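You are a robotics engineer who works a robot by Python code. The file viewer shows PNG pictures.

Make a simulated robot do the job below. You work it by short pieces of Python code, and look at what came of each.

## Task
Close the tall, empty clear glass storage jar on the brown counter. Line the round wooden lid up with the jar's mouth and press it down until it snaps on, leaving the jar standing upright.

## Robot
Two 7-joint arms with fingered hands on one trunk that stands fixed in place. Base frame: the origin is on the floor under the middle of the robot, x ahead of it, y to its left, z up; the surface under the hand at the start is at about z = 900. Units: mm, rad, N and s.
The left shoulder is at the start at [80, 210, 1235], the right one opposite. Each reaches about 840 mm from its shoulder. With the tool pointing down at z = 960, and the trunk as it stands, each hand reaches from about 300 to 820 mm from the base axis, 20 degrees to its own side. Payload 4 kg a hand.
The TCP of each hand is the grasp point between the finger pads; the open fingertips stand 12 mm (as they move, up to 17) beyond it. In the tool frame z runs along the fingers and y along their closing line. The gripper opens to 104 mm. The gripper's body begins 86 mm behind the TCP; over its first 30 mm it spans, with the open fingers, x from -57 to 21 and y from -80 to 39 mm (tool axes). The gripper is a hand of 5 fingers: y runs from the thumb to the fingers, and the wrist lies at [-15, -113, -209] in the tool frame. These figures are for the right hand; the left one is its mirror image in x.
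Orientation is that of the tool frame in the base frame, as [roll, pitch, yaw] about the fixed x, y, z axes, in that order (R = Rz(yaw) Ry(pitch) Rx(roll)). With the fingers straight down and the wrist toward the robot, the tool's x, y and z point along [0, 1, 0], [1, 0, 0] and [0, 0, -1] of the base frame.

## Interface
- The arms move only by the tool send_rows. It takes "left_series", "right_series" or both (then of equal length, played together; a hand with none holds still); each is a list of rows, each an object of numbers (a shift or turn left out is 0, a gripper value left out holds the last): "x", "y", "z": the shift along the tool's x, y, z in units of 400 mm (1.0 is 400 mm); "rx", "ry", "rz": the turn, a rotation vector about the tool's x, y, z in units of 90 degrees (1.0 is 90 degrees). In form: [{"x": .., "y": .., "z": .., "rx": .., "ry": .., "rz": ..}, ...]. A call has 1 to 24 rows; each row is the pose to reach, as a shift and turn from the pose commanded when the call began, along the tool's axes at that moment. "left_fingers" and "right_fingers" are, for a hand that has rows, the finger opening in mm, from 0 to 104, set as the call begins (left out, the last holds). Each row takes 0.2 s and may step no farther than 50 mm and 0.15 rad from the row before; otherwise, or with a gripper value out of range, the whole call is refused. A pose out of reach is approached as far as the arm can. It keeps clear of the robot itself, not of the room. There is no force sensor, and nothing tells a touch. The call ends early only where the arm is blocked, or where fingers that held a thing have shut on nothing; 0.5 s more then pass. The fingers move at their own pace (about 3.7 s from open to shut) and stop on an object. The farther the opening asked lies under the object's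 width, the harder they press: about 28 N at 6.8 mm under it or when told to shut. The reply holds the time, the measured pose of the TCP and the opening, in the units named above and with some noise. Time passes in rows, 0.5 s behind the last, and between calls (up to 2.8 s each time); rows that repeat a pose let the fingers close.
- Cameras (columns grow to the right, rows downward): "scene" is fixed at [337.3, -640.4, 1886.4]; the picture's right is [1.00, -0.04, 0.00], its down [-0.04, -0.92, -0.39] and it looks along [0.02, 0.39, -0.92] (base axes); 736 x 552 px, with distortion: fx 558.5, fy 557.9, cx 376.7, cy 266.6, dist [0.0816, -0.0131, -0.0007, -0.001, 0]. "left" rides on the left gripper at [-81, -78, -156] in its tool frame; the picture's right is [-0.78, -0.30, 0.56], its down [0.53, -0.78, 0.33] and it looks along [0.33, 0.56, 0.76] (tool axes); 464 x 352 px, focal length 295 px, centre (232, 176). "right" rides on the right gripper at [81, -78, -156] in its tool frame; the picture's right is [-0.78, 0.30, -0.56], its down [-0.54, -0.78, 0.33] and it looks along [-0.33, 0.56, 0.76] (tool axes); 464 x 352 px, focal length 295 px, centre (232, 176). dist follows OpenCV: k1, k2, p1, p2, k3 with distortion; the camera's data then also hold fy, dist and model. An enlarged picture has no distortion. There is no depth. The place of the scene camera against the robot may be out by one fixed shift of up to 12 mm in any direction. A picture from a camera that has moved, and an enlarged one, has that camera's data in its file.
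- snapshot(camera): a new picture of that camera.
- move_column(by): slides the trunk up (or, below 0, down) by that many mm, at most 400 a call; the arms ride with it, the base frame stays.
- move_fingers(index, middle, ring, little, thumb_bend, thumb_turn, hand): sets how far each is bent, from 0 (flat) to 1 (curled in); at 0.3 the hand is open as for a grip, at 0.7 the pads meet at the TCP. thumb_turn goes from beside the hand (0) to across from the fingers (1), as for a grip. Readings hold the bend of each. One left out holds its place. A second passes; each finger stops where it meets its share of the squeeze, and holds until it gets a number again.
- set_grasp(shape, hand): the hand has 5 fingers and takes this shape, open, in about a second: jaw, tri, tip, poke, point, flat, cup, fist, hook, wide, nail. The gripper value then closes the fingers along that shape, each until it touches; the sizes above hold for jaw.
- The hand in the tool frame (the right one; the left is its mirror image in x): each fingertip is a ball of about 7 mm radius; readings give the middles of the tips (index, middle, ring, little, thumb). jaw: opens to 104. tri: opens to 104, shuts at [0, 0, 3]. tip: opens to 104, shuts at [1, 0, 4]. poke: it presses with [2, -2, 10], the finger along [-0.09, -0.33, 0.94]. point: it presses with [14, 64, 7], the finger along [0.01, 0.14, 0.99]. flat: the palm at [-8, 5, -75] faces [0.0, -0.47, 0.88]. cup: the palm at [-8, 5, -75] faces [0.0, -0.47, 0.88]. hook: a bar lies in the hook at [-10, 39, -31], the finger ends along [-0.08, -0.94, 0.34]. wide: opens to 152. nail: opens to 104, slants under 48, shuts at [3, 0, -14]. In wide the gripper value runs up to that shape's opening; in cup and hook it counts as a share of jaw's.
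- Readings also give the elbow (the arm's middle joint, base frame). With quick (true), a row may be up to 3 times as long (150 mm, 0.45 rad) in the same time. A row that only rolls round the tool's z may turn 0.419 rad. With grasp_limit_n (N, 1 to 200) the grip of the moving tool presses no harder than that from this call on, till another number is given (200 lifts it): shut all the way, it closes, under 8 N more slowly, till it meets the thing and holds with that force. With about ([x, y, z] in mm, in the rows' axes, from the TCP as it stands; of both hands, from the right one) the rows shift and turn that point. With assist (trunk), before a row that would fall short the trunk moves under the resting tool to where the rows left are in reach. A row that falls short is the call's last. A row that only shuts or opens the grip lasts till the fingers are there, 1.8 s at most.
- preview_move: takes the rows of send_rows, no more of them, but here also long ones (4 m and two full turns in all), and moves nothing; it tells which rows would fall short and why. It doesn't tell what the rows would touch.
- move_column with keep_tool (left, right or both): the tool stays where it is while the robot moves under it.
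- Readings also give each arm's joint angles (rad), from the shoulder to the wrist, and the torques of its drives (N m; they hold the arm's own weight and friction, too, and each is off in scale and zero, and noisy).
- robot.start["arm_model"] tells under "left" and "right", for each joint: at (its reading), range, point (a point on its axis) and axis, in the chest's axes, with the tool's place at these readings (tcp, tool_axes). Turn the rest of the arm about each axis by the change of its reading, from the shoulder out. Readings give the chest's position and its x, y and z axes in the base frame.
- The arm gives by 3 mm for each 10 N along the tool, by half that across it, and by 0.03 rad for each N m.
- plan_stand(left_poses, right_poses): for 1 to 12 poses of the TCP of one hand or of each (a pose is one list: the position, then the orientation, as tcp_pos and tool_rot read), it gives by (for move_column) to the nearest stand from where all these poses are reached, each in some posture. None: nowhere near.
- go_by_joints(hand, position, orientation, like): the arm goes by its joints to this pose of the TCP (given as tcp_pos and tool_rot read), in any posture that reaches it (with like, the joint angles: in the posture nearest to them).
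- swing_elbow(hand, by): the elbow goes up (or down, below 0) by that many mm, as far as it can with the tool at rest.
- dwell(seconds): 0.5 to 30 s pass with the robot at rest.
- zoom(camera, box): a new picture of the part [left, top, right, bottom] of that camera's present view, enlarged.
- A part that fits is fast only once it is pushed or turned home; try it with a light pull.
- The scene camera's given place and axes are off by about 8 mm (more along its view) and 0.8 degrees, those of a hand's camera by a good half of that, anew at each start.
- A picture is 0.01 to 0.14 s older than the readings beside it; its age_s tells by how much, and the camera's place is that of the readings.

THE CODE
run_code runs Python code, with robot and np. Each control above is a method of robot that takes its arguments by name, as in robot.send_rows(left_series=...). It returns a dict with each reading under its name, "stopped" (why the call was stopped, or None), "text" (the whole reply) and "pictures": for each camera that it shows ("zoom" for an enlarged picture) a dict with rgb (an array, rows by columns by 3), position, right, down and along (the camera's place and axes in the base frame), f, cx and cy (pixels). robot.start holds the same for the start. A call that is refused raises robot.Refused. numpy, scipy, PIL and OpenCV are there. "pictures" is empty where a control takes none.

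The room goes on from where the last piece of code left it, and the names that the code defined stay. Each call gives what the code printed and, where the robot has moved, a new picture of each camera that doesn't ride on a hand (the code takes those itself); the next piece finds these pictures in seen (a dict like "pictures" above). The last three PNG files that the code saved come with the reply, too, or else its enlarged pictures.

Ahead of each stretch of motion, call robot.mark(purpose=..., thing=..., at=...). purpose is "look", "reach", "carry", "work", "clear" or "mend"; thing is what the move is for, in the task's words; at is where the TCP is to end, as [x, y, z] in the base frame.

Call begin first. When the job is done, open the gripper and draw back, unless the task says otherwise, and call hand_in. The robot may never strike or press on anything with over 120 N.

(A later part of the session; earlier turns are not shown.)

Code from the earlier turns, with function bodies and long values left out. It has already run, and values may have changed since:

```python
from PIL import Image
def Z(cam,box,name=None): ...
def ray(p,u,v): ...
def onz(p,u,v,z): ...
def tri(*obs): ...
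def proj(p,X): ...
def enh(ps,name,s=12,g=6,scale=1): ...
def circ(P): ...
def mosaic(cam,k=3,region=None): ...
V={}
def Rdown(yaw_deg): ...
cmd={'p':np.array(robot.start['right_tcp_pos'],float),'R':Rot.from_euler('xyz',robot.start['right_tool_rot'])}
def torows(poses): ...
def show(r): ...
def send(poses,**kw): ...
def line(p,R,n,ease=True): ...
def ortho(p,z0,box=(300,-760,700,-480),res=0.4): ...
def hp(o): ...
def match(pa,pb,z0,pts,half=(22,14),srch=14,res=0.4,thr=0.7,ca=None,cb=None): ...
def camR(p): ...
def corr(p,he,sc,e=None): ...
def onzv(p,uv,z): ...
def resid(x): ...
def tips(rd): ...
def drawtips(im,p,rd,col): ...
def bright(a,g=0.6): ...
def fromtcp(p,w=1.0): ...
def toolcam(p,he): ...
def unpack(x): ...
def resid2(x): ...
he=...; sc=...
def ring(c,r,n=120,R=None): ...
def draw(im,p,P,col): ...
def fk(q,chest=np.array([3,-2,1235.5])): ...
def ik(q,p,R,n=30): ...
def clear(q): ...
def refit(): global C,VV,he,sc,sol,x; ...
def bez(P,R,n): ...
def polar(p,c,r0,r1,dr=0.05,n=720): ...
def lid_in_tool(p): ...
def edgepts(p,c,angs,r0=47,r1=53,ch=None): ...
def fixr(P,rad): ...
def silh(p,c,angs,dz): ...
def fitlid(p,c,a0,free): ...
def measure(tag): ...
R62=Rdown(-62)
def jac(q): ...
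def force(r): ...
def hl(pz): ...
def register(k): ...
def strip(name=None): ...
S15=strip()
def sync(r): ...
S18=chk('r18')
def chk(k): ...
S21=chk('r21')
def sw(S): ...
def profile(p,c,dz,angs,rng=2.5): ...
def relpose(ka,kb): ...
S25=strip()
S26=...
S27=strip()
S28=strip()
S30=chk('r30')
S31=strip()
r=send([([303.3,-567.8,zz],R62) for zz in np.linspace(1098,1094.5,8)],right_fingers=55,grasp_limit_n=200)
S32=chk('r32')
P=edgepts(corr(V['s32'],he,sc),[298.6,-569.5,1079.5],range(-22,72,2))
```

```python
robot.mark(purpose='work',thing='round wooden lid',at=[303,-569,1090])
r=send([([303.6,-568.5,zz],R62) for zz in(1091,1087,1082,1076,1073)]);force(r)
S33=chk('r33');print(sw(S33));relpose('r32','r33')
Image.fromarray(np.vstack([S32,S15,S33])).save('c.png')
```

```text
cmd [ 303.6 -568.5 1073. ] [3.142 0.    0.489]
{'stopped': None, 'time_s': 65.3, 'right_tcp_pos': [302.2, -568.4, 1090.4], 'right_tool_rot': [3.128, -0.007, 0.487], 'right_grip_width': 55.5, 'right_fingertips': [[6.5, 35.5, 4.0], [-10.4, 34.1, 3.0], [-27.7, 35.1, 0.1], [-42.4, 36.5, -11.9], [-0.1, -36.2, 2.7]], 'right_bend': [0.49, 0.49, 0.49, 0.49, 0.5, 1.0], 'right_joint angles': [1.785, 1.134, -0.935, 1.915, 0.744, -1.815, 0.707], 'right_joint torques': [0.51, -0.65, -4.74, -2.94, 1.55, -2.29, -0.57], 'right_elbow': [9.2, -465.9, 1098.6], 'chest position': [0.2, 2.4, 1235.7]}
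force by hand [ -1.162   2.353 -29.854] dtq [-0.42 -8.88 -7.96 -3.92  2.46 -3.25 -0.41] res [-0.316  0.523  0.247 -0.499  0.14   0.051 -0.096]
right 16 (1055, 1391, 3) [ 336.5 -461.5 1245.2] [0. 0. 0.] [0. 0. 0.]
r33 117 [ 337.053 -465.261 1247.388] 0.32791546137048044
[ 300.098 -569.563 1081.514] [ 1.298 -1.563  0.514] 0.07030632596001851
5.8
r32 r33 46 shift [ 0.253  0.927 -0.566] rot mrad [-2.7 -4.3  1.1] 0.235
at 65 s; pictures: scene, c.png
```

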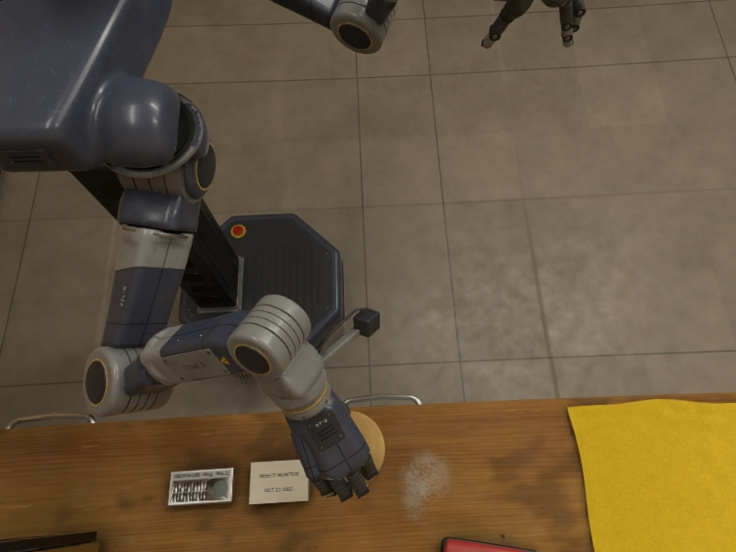

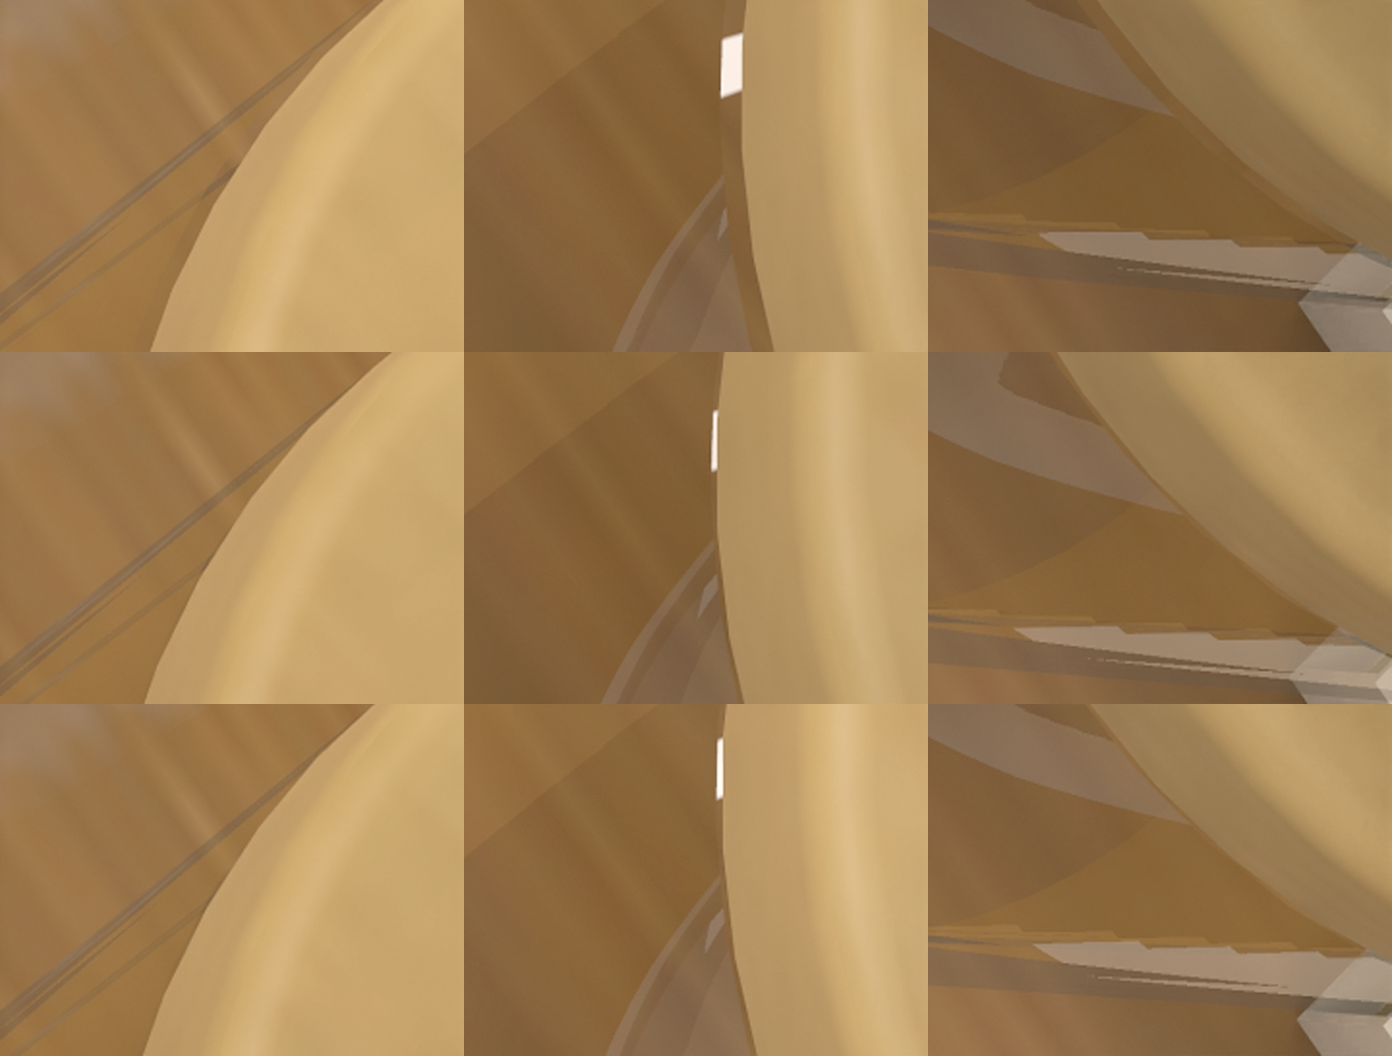

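```python
robot.mark(purpose='clear',thing='round wooden lid',at=[325,-505,1165])
r=send([([303.6,-568.5,zz],R62) for zz in(1079,1086,1092,1098)]);force(r)
S34=strip();print(sw(S34))
if sw(S34)<10:
    ps=bez([[303.6,-568.5,1135],[325,-505,1165]],Rdown(-40),8)
    print(robot.preview_move(right_series=torows(ps))['text'])
    r=send(ps,right_fingers=104)
    V['r35']=mosaic('right',3);Image.fromarray(V['r35']['rgb']).save('a.png')
    Z('scene',[150,380,560,552],'b.png')
Image.fromarray(np.vstack([S25,S34,strip()])).save('c.png')
```

```text
cmd [ 303.6 -568.5 1098. ] [3.142 0.    0.489]
{'stopped': None, 'time_s': 66.6, 'right_tcp_pos': [303.0, -569.0, 1098.8], 'right_tool_rot': [3.14, 0.001, 0.49], 'right_grip_width': 55.8, 'right_fingertips': [[6.5, 35.5, 4.0], [-11.1, 35.5, 5.0], [-27.7, 35.1, 0.1], [-42.4, 36.5, -11.9], [-0.1, -36.4, 3.2]], 'right_bend': [0.49, 0.49, 0.49, 0.49, 0.48, 1.0], 'right_joint angles': [1.77, 1.162, -0.906, 1.913, 0.768, -1.855, 0.707], 'right_joint torques': [0.95, 8.59, 2.93, 0.41, -0.78, 0.97, -0.14], 'right_elbow': [11.9, -471.6, 1104.8], 'chest position': [2.0, -3.0, 1235.9]}
force by hand [ 0.559 -0.438 -1.289] dtq [ 0.02  0.36 -0.29 -0.57  0.13  0.01  0.02] res [ 0.123  0.712  0.011 -0.368  0.091 -0.011  0.014]
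7.1
every row is in reach
right fingertips at the last pose, as now bent (base frame): [[354.0, -523.0, 1161.0], [343.0, -536.0, 1162.0], [332.0, -549.0, 1166.0], [325.0, -561.0, 1178.0], [296.0, -482.0, 1162.0]]
cmd [ 325. -505. 1165.] [3.142 0.    0.873]
{'stopped': None, 'time_s': 68.6, 'right_tcp_pos': [325.4, -506.7, 1164.9], 'right_tool_rot': [3.138, 0.004, 0.871], 'right_grip_width': 99.0, 'right_fingertips': [[6.0, 59.5, 3.2], [-11.8, 59.5, 3.8], [-28.4, 59.1, 1.5], [-42.6, 57.2, -19.0], [0.8, -59.9, 0.8]], 'right_bend': [0.3, 0.3, 0.3, 0.31, 0.34, 0.97], 'right_joint angles': [1.674, 1.319, -0.724, 1.936, 1.093, -1.936, 0.548], 'right_joint torques': [1.23, 8.26, 3.25, -0.32, -0.56, 0.89, -0.14], 'right_elbow': [34.7, -495.7, 1145.6], 'chest position': [2.4, -3.0, 1235.4]}
right 16 (1055, 1391, 3) [ 318.4 -396.2 1320.1] [0. 0. 0.] [0. 0. 0.]
b.png (550, 736, 3) {'f': 1016.4, 'cx': 405.7, 'cy': 38.6}
at 69 s; pictures: scene, a.png, b.png, c.png
```

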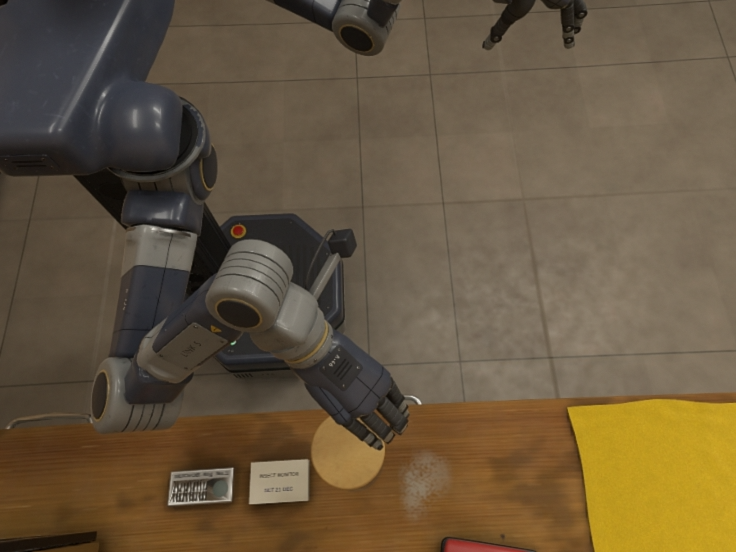

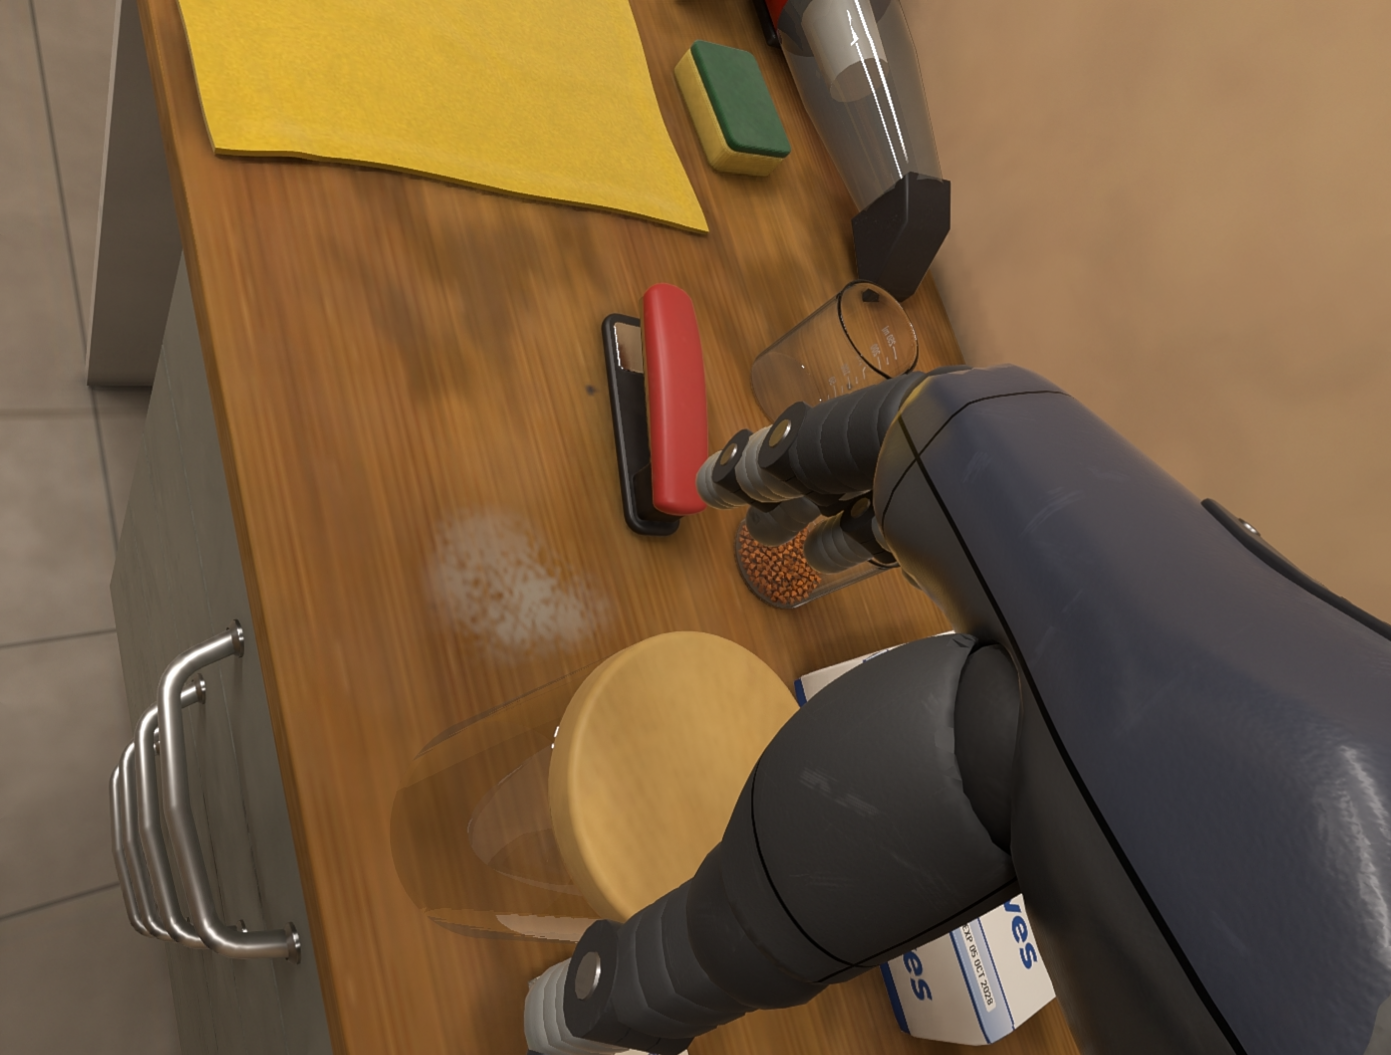

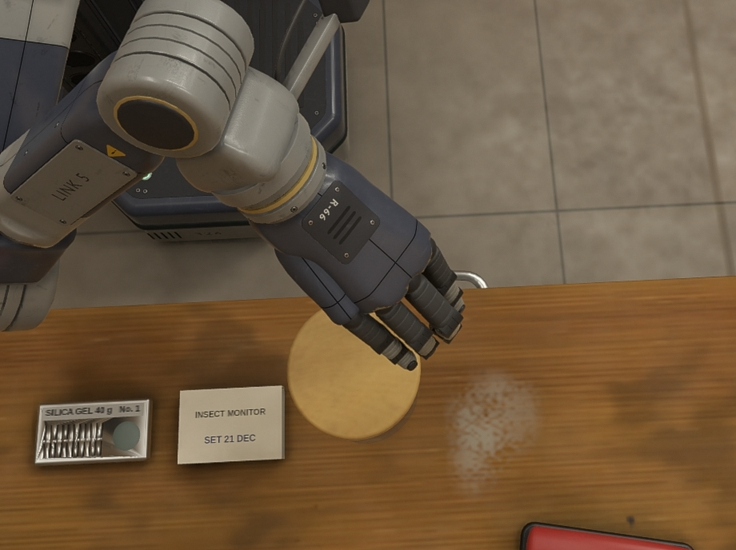

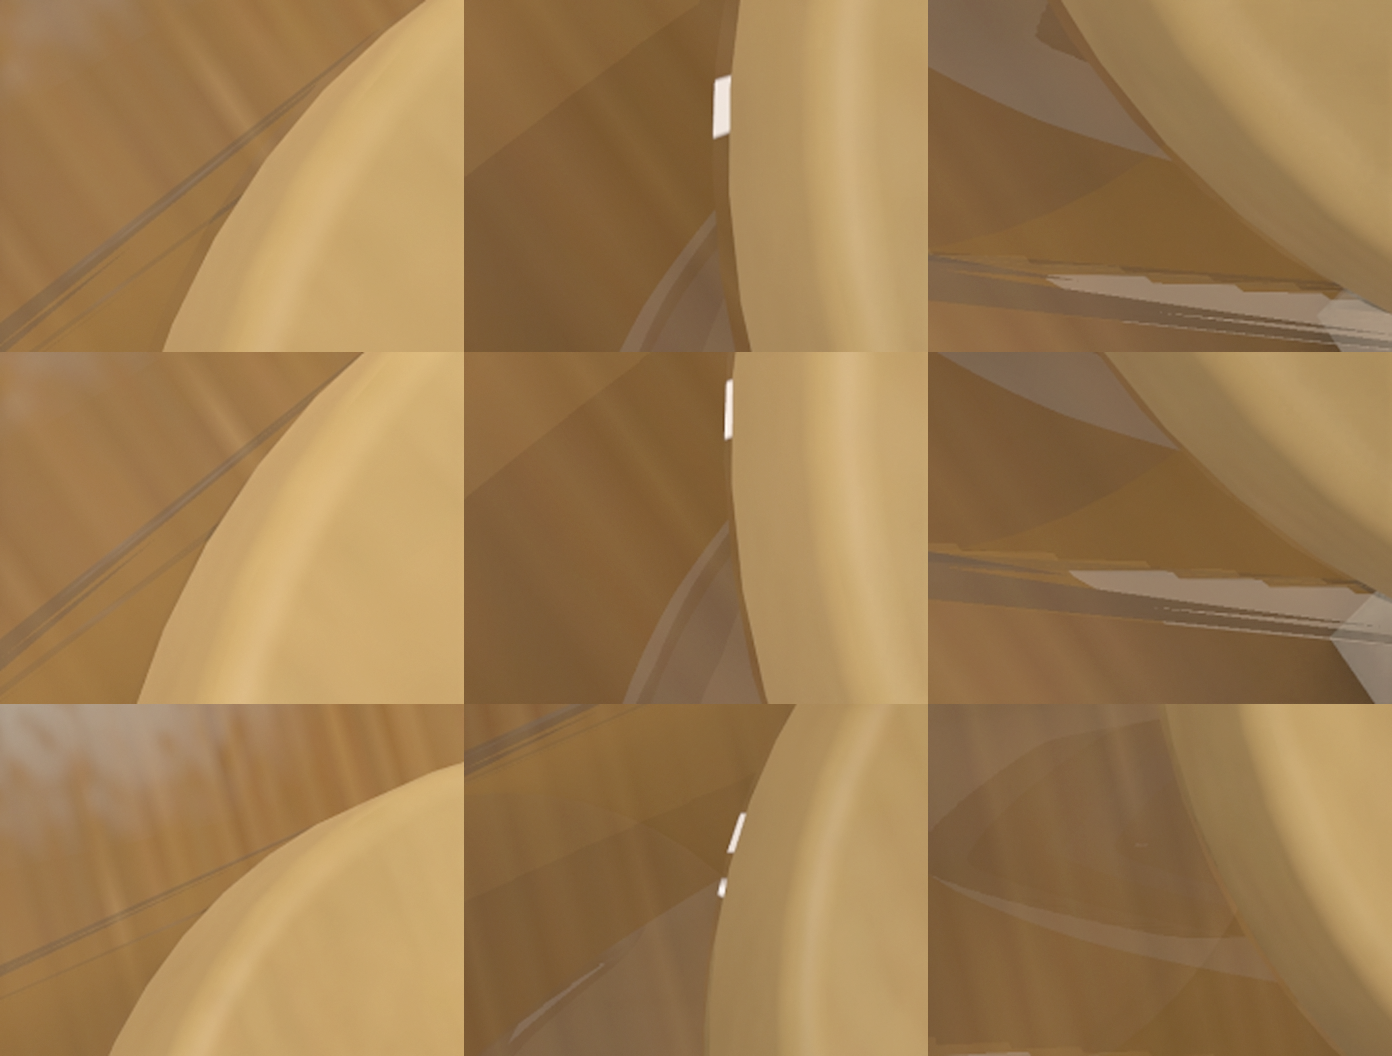

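Request:
hand_in()

```text
Handed in.
```

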